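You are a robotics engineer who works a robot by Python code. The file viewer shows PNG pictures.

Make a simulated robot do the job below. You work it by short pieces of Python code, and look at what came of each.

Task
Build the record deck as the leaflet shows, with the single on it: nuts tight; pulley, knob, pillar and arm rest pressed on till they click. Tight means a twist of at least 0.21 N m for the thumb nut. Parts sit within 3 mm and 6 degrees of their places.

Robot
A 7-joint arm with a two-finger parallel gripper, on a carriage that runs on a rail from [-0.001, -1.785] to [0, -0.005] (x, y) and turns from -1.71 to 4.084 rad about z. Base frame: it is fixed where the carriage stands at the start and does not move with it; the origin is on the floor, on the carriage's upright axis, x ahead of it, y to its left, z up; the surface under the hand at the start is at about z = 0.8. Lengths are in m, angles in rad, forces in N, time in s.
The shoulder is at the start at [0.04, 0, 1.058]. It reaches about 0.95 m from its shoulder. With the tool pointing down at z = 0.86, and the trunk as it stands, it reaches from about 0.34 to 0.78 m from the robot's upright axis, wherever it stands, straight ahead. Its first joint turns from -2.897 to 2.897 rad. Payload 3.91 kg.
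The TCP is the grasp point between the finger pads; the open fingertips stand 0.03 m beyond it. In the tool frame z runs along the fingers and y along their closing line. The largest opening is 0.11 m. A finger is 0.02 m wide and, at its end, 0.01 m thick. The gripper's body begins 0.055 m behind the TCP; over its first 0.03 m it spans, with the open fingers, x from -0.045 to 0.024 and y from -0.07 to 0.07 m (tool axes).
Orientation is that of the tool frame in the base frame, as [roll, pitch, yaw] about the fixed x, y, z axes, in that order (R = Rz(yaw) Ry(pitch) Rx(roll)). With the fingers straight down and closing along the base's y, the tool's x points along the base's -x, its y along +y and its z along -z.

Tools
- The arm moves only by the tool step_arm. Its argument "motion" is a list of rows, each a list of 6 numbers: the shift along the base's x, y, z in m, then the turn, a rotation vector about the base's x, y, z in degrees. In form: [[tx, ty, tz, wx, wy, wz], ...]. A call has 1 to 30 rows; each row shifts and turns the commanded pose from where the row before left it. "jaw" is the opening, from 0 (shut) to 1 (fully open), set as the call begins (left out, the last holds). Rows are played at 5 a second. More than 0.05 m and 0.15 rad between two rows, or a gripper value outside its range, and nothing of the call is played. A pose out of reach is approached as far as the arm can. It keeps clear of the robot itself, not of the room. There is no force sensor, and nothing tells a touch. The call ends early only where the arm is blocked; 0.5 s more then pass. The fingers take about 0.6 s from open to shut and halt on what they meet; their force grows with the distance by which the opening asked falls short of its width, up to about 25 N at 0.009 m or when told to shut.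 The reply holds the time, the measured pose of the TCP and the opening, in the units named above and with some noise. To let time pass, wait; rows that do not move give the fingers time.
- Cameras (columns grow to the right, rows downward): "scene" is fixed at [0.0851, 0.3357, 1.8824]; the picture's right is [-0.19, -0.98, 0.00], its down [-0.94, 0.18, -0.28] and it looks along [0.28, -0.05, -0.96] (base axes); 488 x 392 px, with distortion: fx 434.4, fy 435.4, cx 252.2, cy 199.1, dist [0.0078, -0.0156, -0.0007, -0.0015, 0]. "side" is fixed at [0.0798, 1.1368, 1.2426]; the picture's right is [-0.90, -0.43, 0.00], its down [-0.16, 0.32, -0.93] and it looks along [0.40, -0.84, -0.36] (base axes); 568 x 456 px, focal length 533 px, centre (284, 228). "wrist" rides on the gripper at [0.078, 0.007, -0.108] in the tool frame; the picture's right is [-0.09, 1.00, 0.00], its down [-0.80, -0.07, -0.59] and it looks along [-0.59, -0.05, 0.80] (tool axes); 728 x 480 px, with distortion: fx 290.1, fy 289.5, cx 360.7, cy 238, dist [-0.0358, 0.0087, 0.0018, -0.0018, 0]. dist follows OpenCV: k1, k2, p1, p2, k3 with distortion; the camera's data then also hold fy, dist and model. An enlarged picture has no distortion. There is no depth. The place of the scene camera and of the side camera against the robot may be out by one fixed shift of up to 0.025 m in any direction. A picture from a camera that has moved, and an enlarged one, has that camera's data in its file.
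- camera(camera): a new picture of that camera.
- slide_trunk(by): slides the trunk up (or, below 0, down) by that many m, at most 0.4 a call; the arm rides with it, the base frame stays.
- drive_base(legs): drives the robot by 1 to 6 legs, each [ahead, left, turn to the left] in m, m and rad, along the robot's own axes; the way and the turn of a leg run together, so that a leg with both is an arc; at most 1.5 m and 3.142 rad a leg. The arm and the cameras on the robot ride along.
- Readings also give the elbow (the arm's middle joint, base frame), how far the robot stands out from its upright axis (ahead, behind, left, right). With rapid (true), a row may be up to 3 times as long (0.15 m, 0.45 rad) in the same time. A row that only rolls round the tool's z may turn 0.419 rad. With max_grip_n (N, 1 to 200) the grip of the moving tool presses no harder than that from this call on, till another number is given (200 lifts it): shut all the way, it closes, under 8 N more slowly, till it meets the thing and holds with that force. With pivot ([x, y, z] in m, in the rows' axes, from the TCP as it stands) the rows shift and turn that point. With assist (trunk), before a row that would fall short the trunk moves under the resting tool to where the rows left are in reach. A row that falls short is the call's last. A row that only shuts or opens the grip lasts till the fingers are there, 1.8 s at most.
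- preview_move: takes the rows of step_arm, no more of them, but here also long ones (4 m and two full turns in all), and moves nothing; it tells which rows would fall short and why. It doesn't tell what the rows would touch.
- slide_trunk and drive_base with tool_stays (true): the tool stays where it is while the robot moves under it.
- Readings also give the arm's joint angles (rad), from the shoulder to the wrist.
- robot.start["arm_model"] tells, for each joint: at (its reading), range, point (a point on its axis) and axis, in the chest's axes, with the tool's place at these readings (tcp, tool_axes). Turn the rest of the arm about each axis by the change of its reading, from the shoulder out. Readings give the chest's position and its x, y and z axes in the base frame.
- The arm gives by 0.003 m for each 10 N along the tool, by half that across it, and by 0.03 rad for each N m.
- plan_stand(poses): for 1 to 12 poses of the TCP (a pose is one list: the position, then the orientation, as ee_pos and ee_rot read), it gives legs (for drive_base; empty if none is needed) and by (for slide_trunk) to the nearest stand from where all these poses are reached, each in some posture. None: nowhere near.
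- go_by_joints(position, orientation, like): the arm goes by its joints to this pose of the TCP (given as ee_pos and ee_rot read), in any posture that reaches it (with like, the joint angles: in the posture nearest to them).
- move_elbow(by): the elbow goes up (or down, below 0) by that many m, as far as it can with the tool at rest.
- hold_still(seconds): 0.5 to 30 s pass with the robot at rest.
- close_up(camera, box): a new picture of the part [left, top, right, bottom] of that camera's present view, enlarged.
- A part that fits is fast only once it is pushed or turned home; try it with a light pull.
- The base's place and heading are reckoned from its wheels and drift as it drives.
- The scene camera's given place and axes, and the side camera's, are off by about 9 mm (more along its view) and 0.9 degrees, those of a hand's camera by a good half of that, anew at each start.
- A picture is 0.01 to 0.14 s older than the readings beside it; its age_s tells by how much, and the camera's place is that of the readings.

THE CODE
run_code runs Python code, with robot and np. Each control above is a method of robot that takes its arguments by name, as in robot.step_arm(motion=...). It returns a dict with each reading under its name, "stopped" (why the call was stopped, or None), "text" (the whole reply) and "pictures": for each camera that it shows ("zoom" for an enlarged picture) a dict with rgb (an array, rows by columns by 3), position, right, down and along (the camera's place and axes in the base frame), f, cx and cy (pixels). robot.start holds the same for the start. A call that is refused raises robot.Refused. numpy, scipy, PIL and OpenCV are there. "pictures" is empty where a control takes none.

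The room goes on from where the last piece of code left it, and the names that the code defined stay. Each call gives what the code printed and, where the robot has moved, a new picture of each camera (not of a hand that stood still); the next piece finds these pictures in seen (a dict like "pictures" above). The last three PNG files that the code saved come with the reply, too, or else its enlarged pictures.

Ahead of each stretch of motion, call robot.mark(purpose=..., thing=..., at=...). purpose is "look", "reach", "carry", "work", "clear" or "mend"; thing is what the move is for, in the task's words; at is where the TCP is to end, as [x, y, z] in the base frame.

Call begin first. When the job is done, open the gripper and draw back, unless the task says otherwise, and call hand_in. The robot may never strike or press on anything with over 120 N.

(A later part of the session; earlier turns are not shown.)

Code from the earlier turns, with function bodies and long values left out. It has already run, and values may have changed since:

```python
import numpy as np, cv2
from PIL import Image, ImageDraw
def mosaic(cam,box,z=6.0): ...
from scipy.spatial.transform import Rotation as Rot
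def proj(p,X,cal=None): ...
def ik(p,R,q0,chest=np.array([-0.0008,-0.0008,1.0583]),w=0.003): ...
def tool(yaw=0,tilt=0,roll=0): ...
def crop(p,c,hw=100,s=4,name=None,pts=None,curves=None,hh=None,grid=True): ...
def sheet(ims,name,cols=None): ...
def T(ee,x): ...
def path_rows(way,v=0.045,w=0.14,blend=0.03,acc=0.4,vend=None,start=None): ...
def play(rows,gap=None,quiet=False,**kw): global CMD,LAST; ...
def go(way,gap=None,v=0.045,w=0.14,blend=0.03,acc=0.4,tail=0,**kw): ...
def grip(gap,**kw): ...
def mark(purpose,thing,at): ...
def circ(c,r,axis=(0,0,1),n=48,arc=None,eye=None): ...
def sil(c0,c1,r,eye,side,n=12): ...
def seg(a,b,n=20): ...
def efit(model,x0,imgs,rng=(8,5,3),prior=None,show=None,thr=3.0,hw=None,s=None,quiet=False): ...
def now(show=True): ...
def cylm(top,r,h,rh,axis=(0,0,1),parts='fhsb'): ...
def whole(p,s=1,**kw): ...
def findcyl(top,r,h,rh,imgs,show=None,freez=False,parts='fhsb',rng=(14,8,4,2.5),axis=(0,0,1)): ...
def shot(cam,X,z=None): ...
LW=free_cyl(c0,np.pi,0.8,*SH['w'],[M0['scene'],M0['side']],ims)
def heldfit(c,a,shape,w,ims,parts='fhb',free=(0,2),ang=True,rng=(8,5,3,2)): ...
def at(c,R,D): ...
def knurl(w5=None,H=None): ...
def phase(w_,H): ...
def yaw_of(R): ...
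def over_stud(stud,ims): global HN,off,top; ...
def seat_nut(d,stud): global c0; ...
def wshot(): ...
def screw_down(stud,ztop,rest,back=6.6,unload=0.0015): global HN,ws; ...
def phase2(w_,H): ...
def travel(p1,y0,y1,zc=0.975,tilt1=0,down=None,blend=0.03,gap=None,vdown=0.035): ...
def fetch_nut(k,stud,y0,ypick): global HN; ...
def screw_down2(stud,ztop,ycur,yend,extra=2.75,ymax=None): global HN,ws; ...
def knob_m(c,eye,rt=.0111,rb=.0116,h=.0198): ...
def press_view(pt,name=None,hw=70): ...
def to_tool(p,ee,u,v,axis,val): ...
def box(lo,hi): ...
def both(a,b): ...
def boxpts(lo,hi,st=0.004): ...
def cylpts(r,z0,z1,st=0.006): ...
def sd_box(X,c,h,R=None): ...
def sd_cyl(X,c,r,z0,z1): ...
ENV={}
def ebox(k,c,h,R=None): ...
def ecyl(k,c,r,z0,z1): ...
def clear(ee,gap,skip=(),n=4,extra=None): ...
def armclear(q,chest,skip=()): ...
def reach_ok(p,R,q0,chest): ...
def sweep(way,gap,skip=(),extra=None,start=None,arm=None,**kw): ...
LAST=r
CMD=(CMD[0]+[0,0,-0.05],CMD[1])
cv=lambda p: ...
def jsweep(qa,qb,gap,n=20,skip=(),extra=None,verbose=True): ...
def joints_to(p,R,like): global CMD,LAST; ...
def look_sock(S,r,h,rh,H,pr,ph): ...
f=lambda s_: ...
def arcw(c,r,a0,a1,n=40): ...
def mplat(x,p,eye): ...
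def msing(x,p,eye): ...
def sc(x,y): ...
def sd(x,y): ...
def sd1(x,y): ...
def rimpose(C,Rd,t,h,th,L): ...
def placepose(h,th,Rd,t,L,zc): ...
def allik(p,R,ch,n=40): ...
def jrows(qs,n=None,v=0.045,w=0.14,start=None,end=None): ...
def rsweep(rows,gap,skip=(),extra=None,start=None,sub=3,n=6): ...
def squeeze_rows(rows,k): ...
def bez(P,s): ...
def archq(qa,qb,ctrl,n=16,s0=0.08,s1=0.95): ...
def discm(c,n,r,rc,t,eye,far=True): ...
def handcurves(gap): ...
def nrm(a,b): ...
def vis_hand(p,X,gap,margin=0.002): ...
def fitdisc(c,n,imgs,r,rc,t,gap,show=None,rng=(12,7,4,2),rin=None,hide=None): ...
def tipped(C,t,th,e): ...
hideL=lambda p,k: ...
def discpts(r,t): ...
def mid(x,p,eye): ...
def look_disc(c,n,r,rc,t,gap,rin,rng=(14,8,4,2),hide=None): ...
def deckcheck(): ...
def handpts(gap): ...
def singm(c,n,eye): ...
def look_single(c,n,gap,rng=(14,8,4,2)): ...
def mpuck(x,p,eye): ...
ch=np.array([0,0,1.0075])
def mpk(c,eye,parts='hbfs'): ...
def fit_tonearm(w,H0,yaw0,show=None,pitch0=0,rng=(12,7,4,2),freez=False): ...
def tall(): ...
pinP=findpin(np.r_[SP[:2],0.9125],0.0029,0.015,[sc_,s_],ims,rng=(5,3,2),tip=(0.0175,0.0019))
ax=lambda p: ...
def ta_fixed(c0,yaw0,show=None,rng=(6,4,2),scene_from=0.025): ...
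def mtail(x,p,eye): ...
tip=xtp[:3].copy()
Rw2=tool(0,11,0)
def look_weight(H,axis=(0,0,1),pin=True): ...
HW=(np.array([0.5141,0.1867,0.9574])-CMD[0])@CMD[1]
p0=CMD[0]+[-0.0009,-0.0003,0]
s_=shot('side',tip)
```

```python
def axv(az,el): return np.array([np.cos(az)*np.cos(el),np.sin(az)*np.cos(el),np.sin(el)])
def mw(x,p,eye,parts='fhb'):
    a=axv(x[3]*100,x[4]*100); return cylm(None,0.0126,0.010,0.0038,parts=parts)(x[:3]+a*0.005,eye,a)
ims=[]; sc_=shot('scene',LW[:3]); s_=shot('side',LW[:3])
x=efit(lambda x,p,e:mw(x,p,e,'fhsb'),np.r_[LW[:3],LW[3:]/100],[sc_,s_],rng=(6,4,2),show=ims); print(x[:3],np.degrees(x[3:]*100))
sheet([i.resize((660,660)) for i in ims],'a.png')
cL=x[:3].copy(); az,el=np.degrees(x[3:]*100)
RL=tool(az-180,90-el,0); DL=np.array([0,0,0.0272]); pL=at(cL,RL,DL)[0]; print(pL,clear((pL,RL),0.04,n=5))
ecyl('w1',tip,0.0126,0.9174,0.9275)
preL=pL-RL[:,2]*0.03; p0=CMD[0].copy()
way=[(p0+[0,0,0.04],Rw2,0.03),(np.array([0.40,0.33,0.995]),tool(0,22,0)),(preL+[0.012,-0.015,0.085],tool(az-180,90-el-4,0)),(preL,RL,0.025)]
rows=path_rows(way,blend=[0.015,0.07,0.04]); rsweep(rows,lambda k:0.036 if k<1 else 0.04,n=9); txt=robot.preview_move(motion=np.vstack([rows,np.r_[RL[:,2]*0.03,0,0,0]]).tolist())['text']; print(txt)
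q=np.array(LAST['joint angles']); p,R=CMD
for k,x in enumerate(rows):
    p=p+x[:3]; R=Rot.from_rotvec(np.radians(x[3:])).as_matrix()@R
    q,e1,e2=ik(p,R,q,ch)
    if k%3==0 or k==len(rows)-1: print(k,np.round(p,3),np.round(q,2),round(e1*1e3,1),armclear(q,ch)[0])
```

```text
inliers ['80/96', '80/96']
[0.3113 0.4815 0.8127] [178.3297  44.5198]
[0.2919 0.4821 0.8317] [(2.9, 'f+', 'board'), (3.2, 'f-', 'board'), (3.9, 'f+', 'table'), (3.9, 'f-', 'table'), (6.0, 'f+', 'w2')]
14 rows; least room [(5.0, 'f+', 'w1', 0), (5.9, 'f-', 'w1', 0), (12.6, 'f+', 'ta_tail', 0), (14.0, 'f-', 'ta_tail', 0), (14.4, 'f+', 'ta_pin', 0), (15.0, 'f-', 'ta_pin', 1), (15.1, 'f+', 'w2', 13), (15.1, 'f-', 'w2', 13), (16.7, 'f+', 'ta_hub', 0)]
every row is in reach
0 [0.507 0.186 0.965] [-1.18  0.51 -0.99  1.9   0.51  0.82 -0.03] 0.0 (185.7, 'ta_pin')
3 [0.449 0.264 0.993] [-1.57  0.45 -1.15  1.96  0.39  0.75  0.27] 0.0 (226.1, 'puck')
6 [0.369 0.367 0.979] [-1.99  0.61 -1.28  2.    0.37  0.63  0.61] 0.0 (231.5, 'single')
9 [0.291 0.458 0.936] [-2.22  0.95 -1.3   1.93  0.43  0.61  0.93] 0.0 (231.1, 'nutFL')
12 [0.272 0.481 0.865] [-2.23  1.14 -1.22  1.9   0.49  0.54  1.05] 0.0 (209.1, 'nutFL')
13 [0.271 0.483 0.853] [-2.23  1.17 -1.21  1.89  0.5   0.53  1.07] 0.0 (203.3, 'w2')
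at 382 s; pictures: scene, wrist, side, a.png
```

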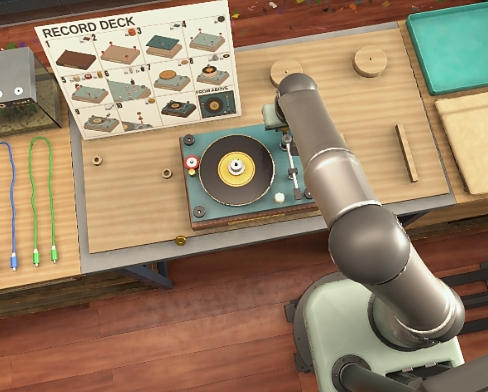

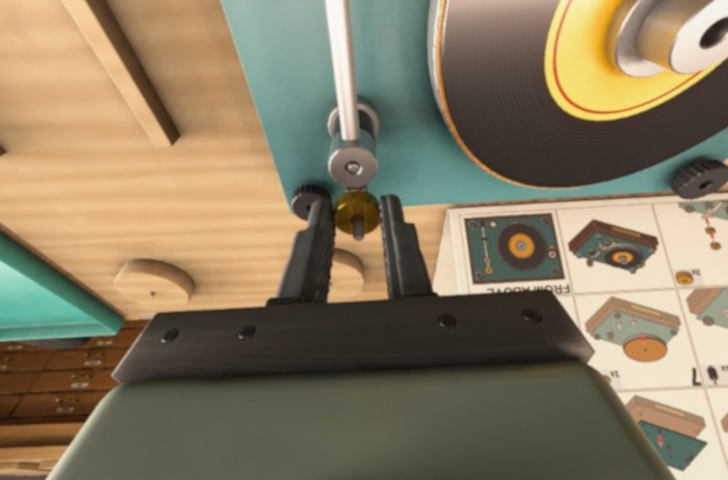

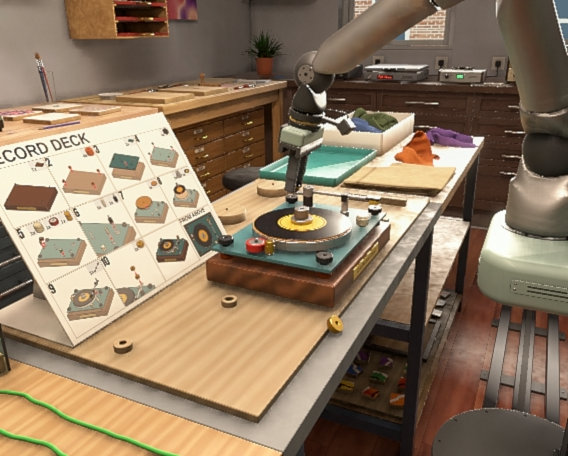

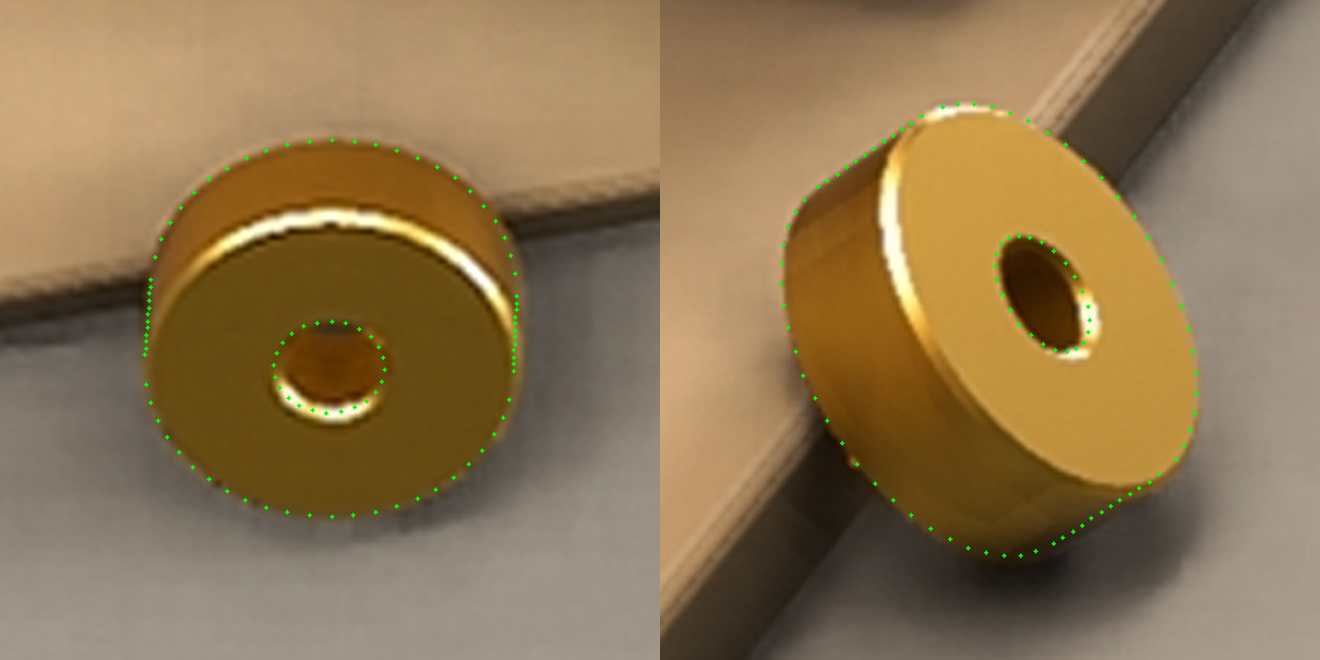

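```python
mark('clear','brass weight',way[0][0]); grip(0.036)
mark('reach','second brass weight',pL)
play(rows,gap=0.04); now(); print(LAST['elbow'])
w=shot('wrist',cL,z=3); ims=[]
x0=np.r_[cL,np.radians([az,el])/100]
x=efit(lambda x,p,e:mw(np.r_[x[:3],x0[3:]],p,e,'fhb'),cL,[w],rng=(14,8,4,2),show=ims,prior=[.001,.003,.0007]); print('shift mm',np.round((x-cL)*1e3,2),'in tool',np.round((x-cL)@RL*1e3,2))
s_=shot('side',CMD[0],z=5); hc=T(CMD,handcurves(LAST['finger_gap'])); ims.append(crop(s_,proj(s_,CMD[0]+RL[:,2]*0.02),hw=220,s=1.5,grid=False,curves=[proj(s_,hc)]))
s_=shot('side',tip); ims.append(crop(s_,proj(s_,tip+[-0.04,0,-0.015]),hw=220,s=1.5,grid=False))
sheet([i.resize((660,660)) for i in ims],'a.png')
```

```text
t=382.6 cmd=[0.5073 0.1862 0.9509] ee-cmd=[ 0.9 -0.9  0.6] gap=0.0361 q= [-1.169, 0.522, -0.969, 1.915, 0.529, 0.782, -0.042] trunk 1.0077
t=386.7 cmd=[0.2705 0.4827 0.8528] ee-cmd=[ 0.7 -1.5  0.9] gap=0.04 q= [-1.808, 0.756, -0.527, 1.894, -0.813, 0.621, 2.143] trunk 1.0099
  tcp [0.2703 0.4816 0.8526] off mm [-0.2  -1.08 -0.21] rot deg [ 0.21 -0.01  0.  ]
[-0.0067, 0.2821, 1.2642]
  inliers ['50/72']
shift mm [-1.15  0.62 -0.92] in tool [ 1.48  0.59 -0.19]
at 387 s; pictures: scene, wrist, side, a.png
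```

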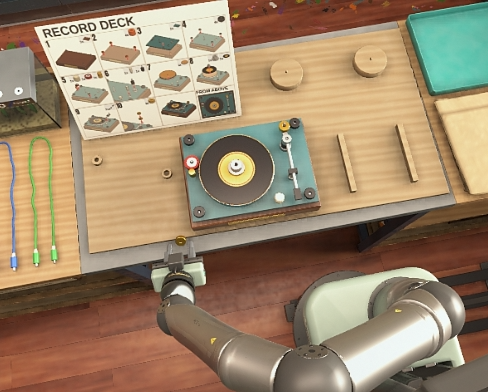

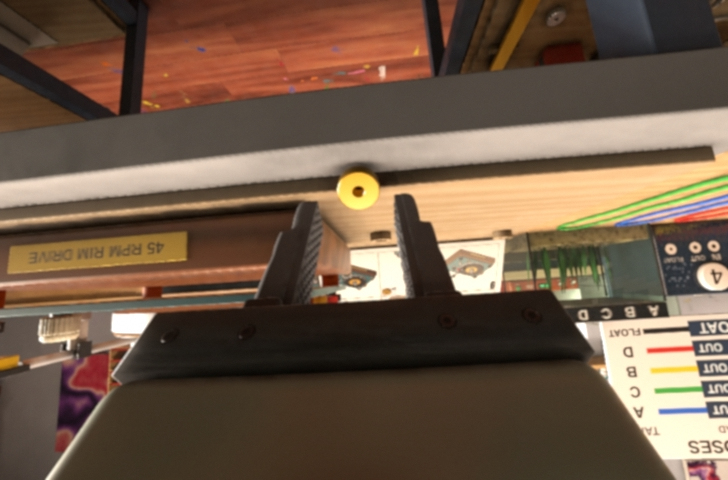

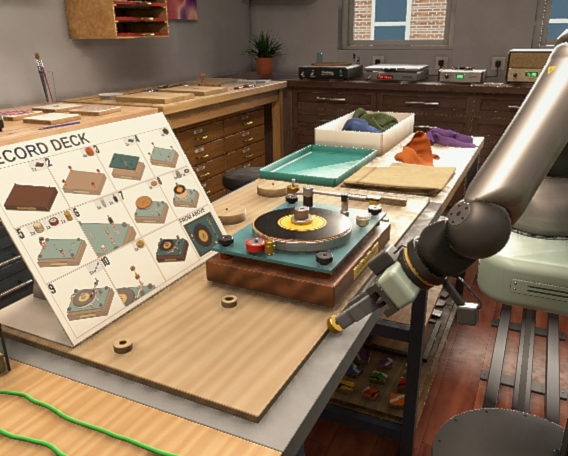

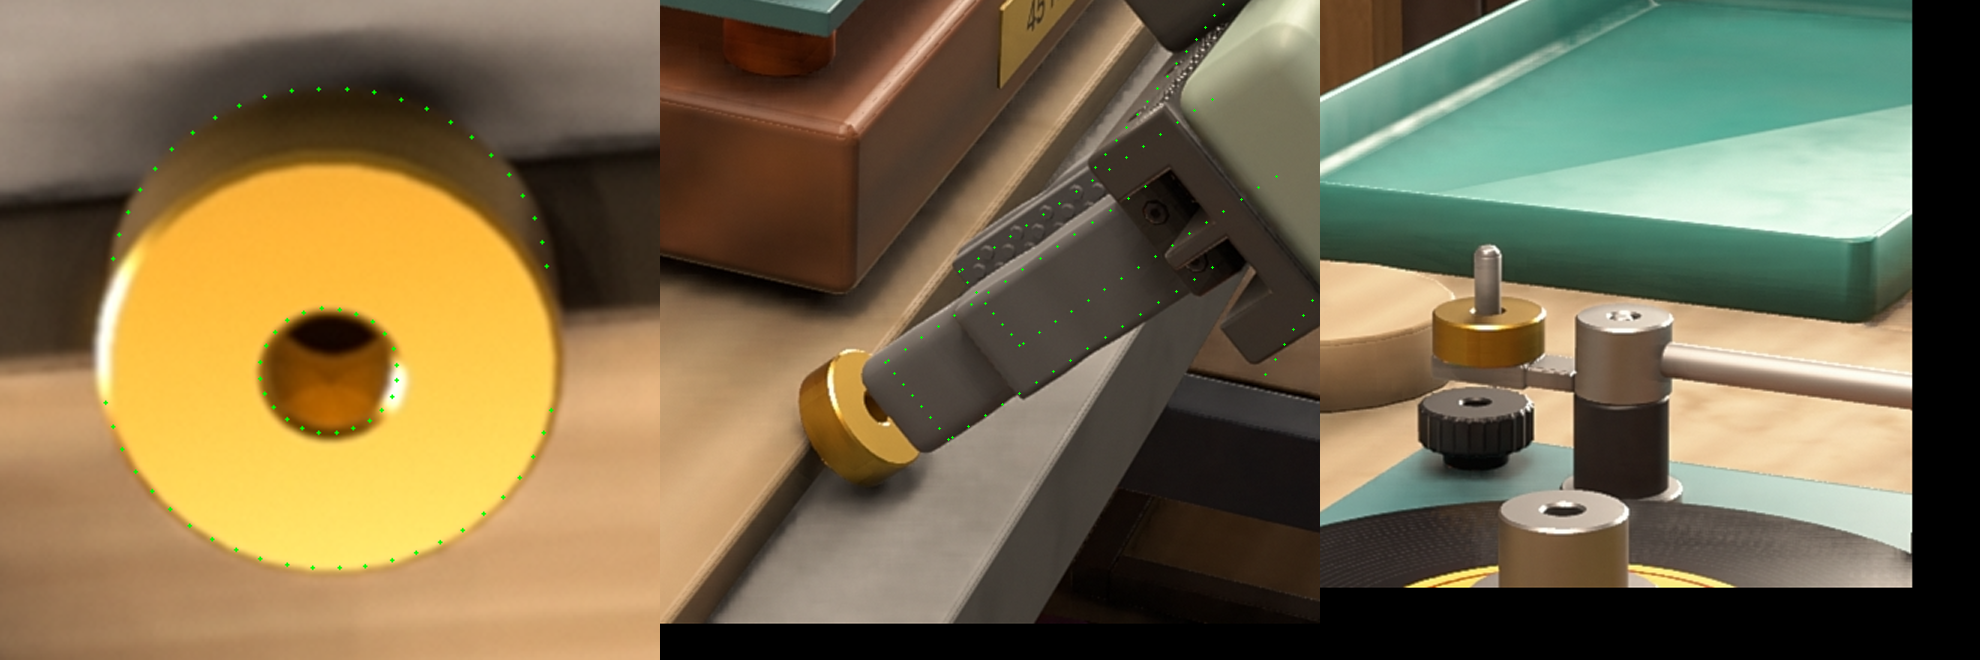

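```python
pL2=pL+RL@[0.0010,0.0006,0]
go([(pL2,RL,0.01)]); grip(0); now()
w=shot('wrist',cL,z=3); s_=shot('side',cL); ims=[]
HL,AL=heldfit([0,0,0.0272],[0,0,-1],(0.0126,0.010,0.0039),dict(w,ee=CMD),ims)
ims.append(crop(s_,proj(s_,cL),hw=110,s=2,grid=False)); sheet([i.resize((660,660)) for i in ims],'a.png')
```

```text
t=388.0 cmd=[0.2912 0.4827 0.831 ] ee-cmd=[ 0.8 -0.8  1.2] gap=0.04 q= [-1.773, 0.813, -0.539, 1.878, -0.827, 0.56, 2.157] trunk 1.0099
t=388.5 cmd=[0.2912 0.4827 0.831 ] ee-cmd=[ 0.7 -0.8  1.1] gap=0.0249 q= [-1.773, 0.813, -0.539, 1.878, -0.827, 0.56, 2.157] trunk 1.0099
  tcp [0.2901 0.4818 0.8323] off mm [-1.1  -0.95  1.28] rot deg [0.16 0.02 0.02]
  inliers ['64/72']
  held mm [ 0.73  0.   25.44] axis [-0.0413  0.     -0.9991] turned deg 2.3661941028044957
at 389 s; pictures: scene, wrist, side, a.png
```

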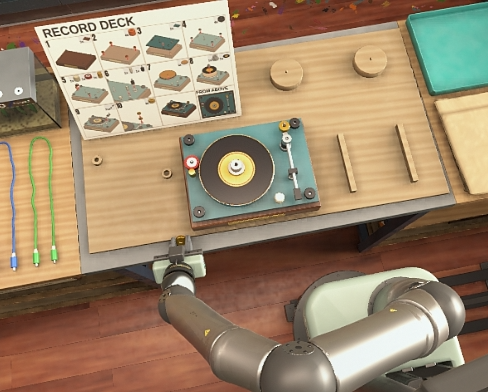

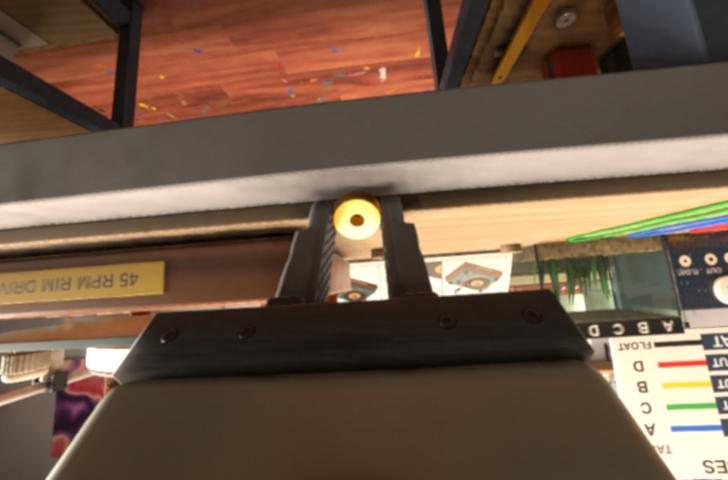

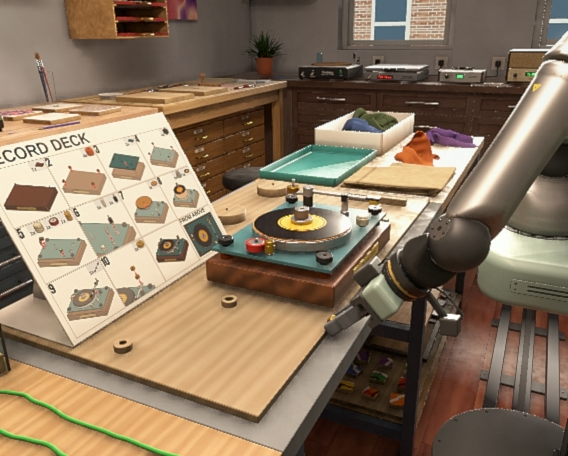

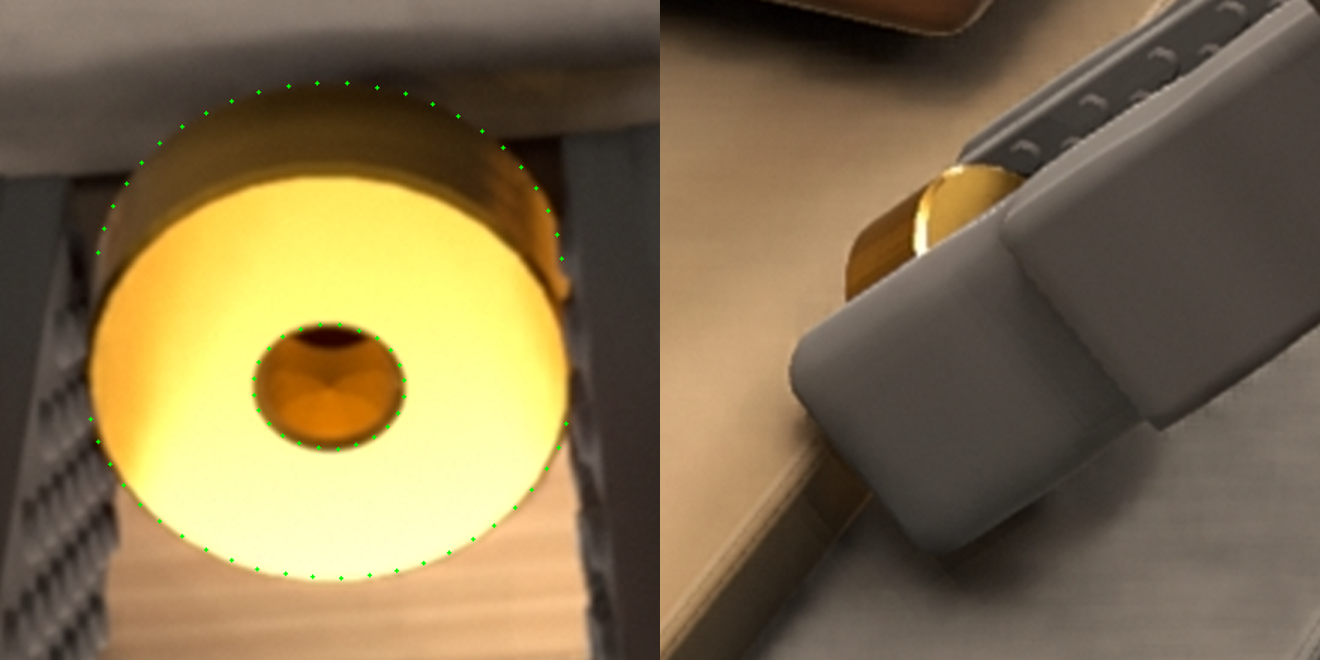

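```python
del ENV['w2']
HL=np.array([0.0002,0,0.0268]); Rw3=tool(0,-1.0,0)
print(Rw3@AL)
held={'part':HL+cylpts(0.0126,-0.005,0.005)}
hov=at(tip+[0,0,0.005+0.005],Rw3,HL)[0]; p0=CMD[0].copy()
way=[(p0+[-0.016,0,0.032],RL,0.02),(np.array([0.30,0.45,0.975]),tool(-1,33,0)),(np.array([0.43,0.29,1.008]),tool(0,10,0)),(hov+[-0.006,0.006,0.022],Rw3),(hov,Rw3,0.015)]
rows=path_rows(way,blend=[0.015,0.06,0.07,0.015]); rsweep(rows,0.025,extra=held,skip=(('part','board'),('part','table')),n=8); txt=robot.preview_move(motion=rows.tolist())['text']; print(txt); assert 'every row' in txt
mark('carry','second brass weight',hov-[0,0,0.02])
play(rows); now()
def look_w2(c0):
    w=shot('wrist',tip,z=3); s_=shot('side',tip); sc_=shot('scene',tip); ims=[]
    def m(x,p,eye):
        a=nrm(x[3]*100,0); t=x[:3]+a*0.005; b=x[:3]-a*0.005
        if p['cam']=='wrist': return cylm(None,0.0126,0.010,0.0039,parts='fhb')(t,eye,a)
        sd=1 if proj(p,sil(t,b,.0126,eye,1))[0,0]>proj(p,t)[0] else -1
        arcs=[circ(b+a*.0003,0.0125,a,arc=k,eye=eye,n=10) for k in ((35,85),(-85,-35))]; arcs=[k for k in arcs if proj(p,k)[:,0].mean()>proj(p,t)[0]]
        return [sil(t-a*.001,b+a*.001,0.0126,eye,sd,16)]+arcs
    x=efit(m,np.r_[c0,0],[w,s_],rng=(8,5,3,2),show=ims,hw=None); a=nrm(x[3]*100,0); c=x[:3]
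    print('  weight middle',c,'lean deg',round(np.degrees(x[3]*100),2),'| hole less pin tip mm',np.round((c-a*0.005-tip)*1e3,2))
    cur=lambda p:[proj(p,seg(tip-[0,0,.025],tip+[0,0,.02],16)),(proj(p,np.vstack([circ(c+a*.005,0.0126,a),circ(c-a*.005,0.0126,a)])),(255,0,0))]
    ims.append(crop(s_,proj(s_,tip),hw=110,s=4,grid=False,curves=cur(s_))); ims.append(crop(w,proj(w,tip-[0,0,.005]),hw=164,s=2,grid=False,curves=[proj(w,circ(tip-[0,0,.015],0.0126)),proj(w,circ(np.r_[pinP[:2],0.9303],0.0106))]))
    W=Image.new('RGB',(440+880+656,880)); W.paste(ims[0],(0,0)); W.paste(crop(sc_,proj(sc_,tip),hw=55,s=4,grid=False,curves=cur(sc_)[1:]),(0,440)); W.paste(ims[2],(440,0)); W.paste(ims[3],(1320,0)); W.save('a.png')
    return c,a,w
c2,a2,w=look_w2(T(CMD,HL))
xw=efit(lambda x,p,e:[circ(np.r_[x,0.9274-0.0003],0.0126,arc=(-70,70),eye=e,n=24),circ(np.r_[x,0.9177],0.0126,arc=(25,75),eye=e,n=10),circ(np.r_[x,0.9177],0.0126,arc=(-75,-25),eye=e,n=10)],tip[:2],[w],rng=(8,5,3,2)); print('first weight in wrist less second mm',np.round((xw-c2[:2])*1e3,2))
```

```text
[0.0587 0.     0.9983]
14 rows; least room [(7.3, 'f+', 'board', 0), (7.3, 'f+', 'table', 0), (7.3, 'f-', 'table', 0), (7.6, 'f-', 'board', 0), (9.4, 'part', 'ta_pin', 13), (10.5, 'f+', 'ta_pin', 13), (10.7, 'f-', 'ta_pin', 13), (15.5, 'f-', 'plinth', 0)]
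every row is in reach
t=391.8 cmd=[0.5143 0.1867 0.9792] ee-cmd=[ 0.8  0.3 -0.4] gap=0.0249 q= [-0.609, 0.426, -0.304, 1.717, 0.148, 1.03, 0.251] trunk 1.0099
  tcp [0.5157 0.1874 0.9803] off mm [1.46 0.72 1.15] rot deg [ 0.   -0.42  0.22]
  inliers ['49/72', '26/26']
  weight middle [0.514  0.1867 0.9524] lean deg 2.37 | hole less pin tip mm [0.14 0.   4.99]
  inliers ['27/44']
first weight in wrist less second mm [-0.86 -0.75]
at 392 s; pictures: scene, wrist, side, a.png
```

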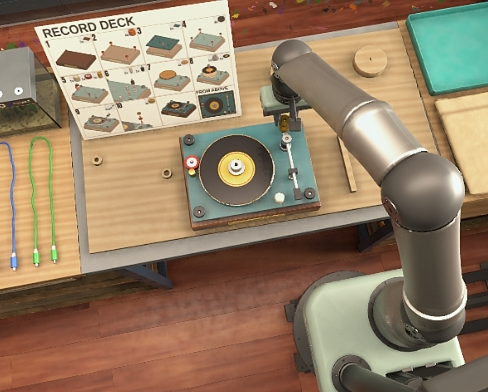

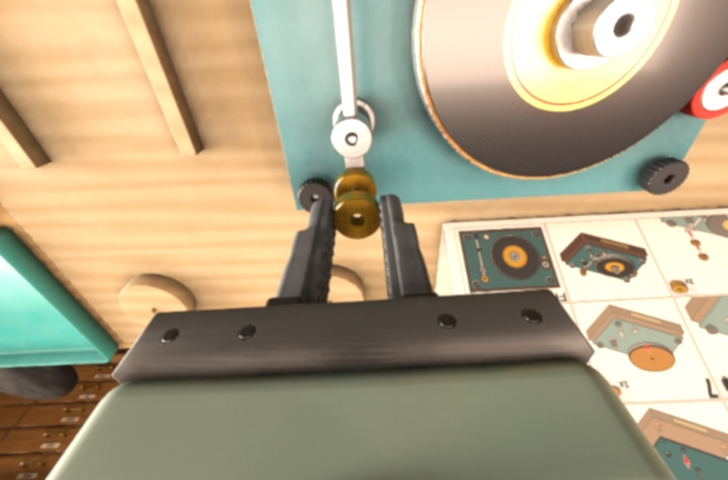

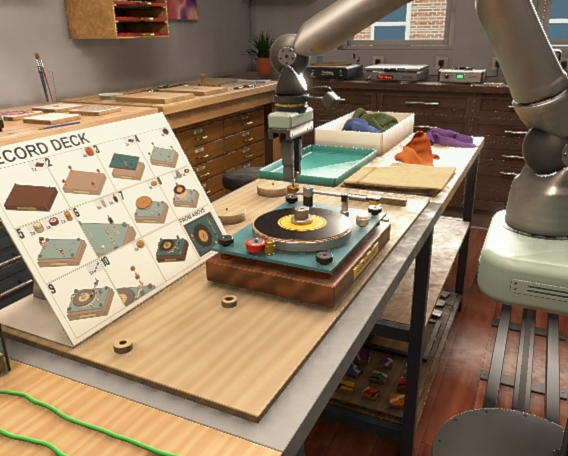

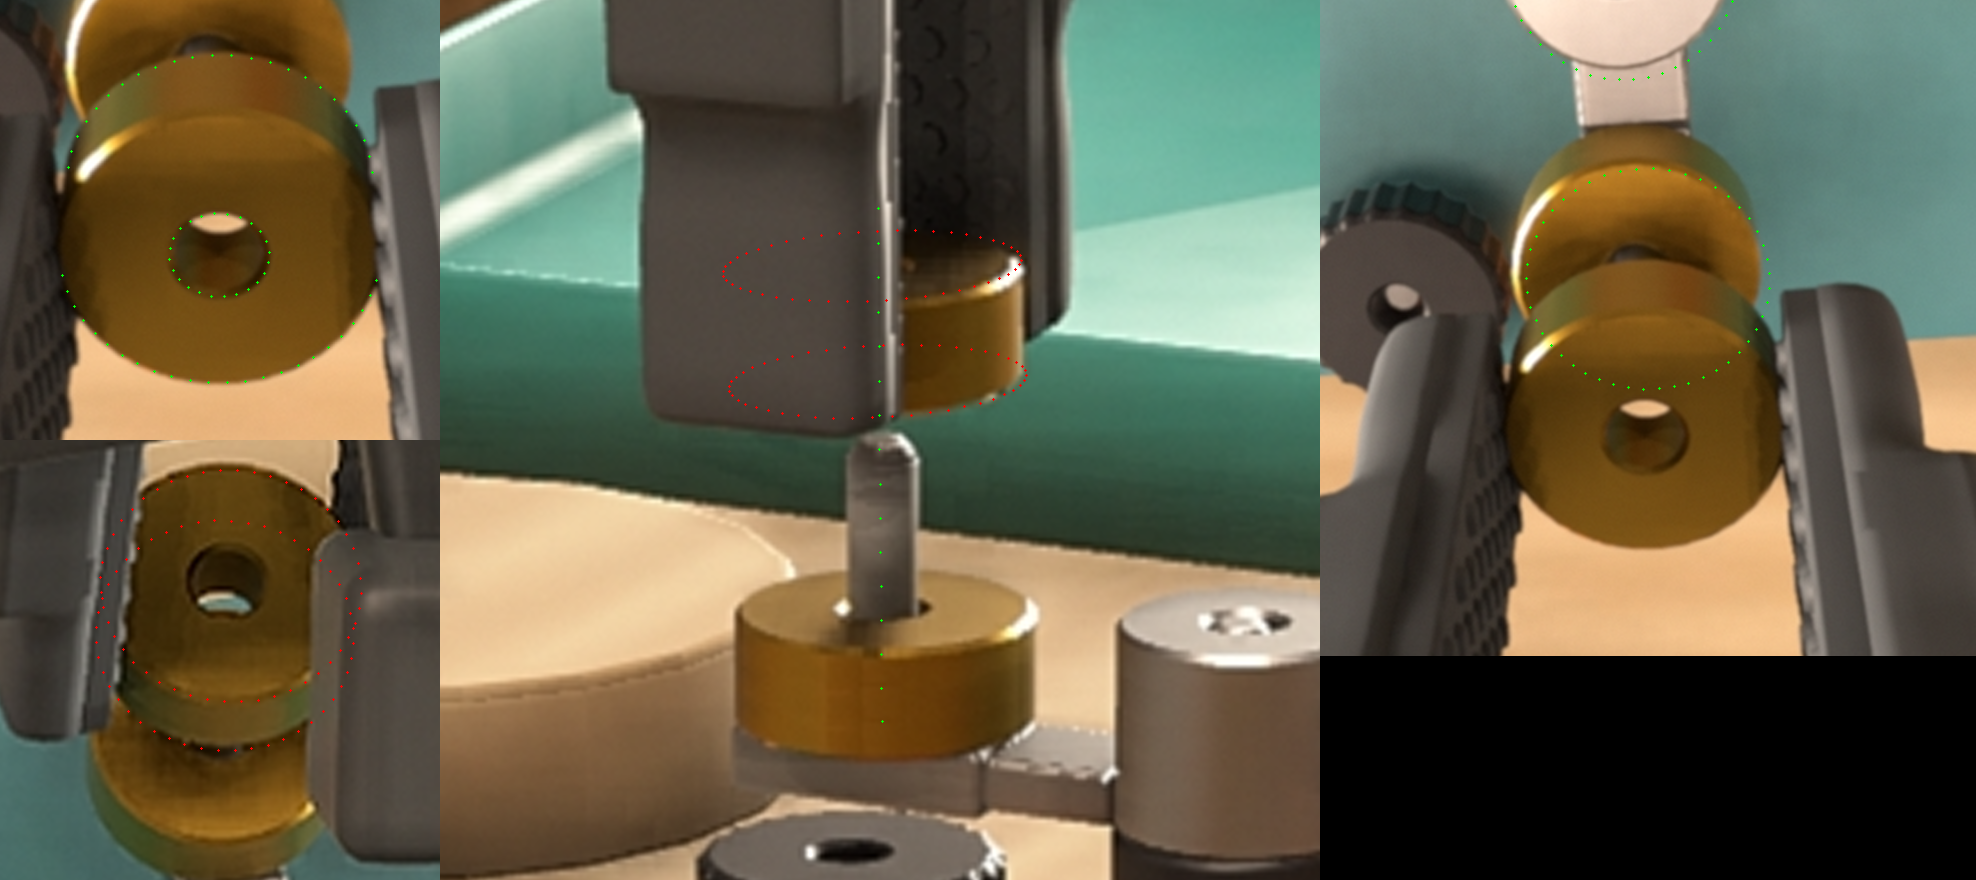

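```python
p0=CMD[0]+[-0.0007,-0.0005,0]
go([(p0-[0,0,0.003],Rw3,0.003),(p0-[0,0,0.0196],Rw3,0.004)],blend=0.001); now()
s_=shot('side',tip+[-0.04,0,0]); w=shot('wrist',tip,z=3)
a=crop(s_,proj(s_,tip+[-0.04,0,-0.015]),hw=210,hh=110,s=3,grid=False); b=crop(w,proj(w,tip-[0,0,.005]),hw=165,s=2,grid=False)
W=Image.new('RGB',(1920,660)); W.paste(a,(0,0)); W.paste(b,(1260,0)); W.save('a.png')
```

```text
t=393.5 cmd=[0.5136 0.1862 0.9596] ee-cmd=[-0.3 -0.5 -0.5] gap=0.0249 q= [-0.628, 0.449, -0.33, 1.742, 0.173, 0.99, 0.232] trunk 1.0095
  tcp [0.5128 0.186  0.9612] off mm [-0.76 -0.14  1.65] rot deg [ 0.06 -0.42  0.02]
at 393 s; pictures: scene, wrist, side, a.png
```

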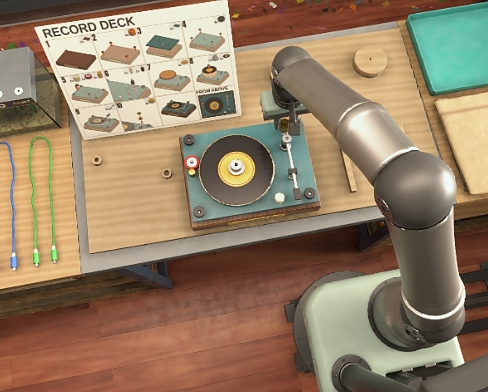

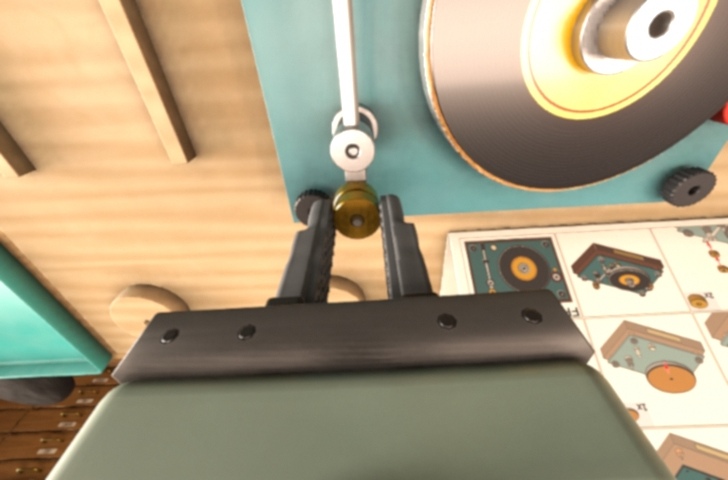

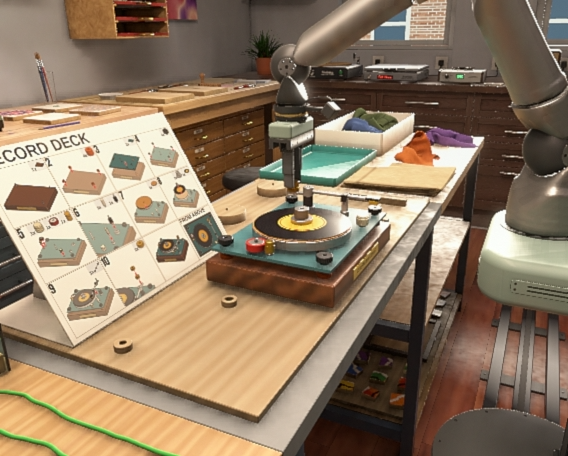

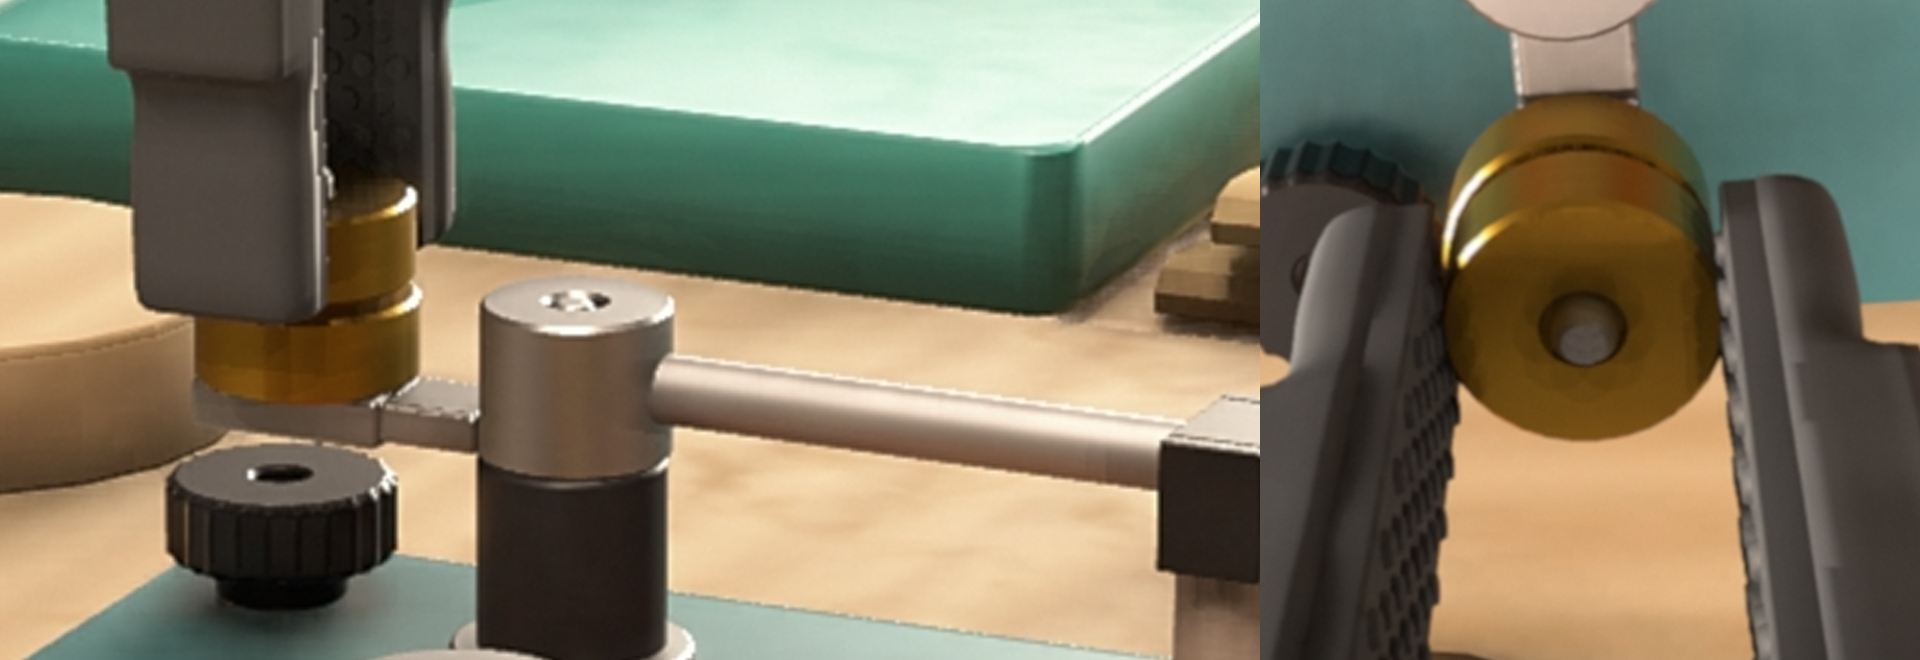

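```python
ecyl('w2',tip,0.0126,0.9274,0.9376)
p0=CMD[0].copy(); end=np.array([0.46,0.04,1.08])
way=[(p0+[0,0,0.06],Rw3,0.03),(end,tool(0,0,0))]
rows=path_rows(way,blend=0.025); rsweep(rows,lambda k:0.04 if k<1 else 0.11,n=5)
mark('clear','record deck',end); grip(0.038)
play(rows,gap=0.11)
SC2=mosaic('scene',[165,105,335,240],z=6); SD2=mosaic('side',[195,165,405,320],z=6)
whole(SC2,s=1.5,grid=False,name='a.png'); whole(SD2,s=1.4,grid=False,name='b.png')
```

```text
8 rows; least room [(6.9, 'f+', 'w2', 0), (7.9, 'f-', 'w2', 0), (9.2, 'f+', 'w1', 0), (10.0, 'f-', 'w1', 0), (16.4, 'f+', 'ta_pin', 0)]
t=394.0 cmd=[0.5136 0.1862 0.9596] ee-cmd=[-0.3 -0.3 -0.4] gap=0.0375 q= [-0.628, 0.449, -0.33, 1.742, 0.173, 0.99, 0.232] trunk 1.0095
t=396.1 cmd=[0.46 0.04 1.08] ee-cmd=[-0.8 -0.9  1.5] gap=0.11 q= [-0.485, 0.103, -0.422, 1.854, 0.047, 1.199, 0.045] trunk 1.0095
at 396 s; pictures: scene, wrist, side, a.png, b.png
```

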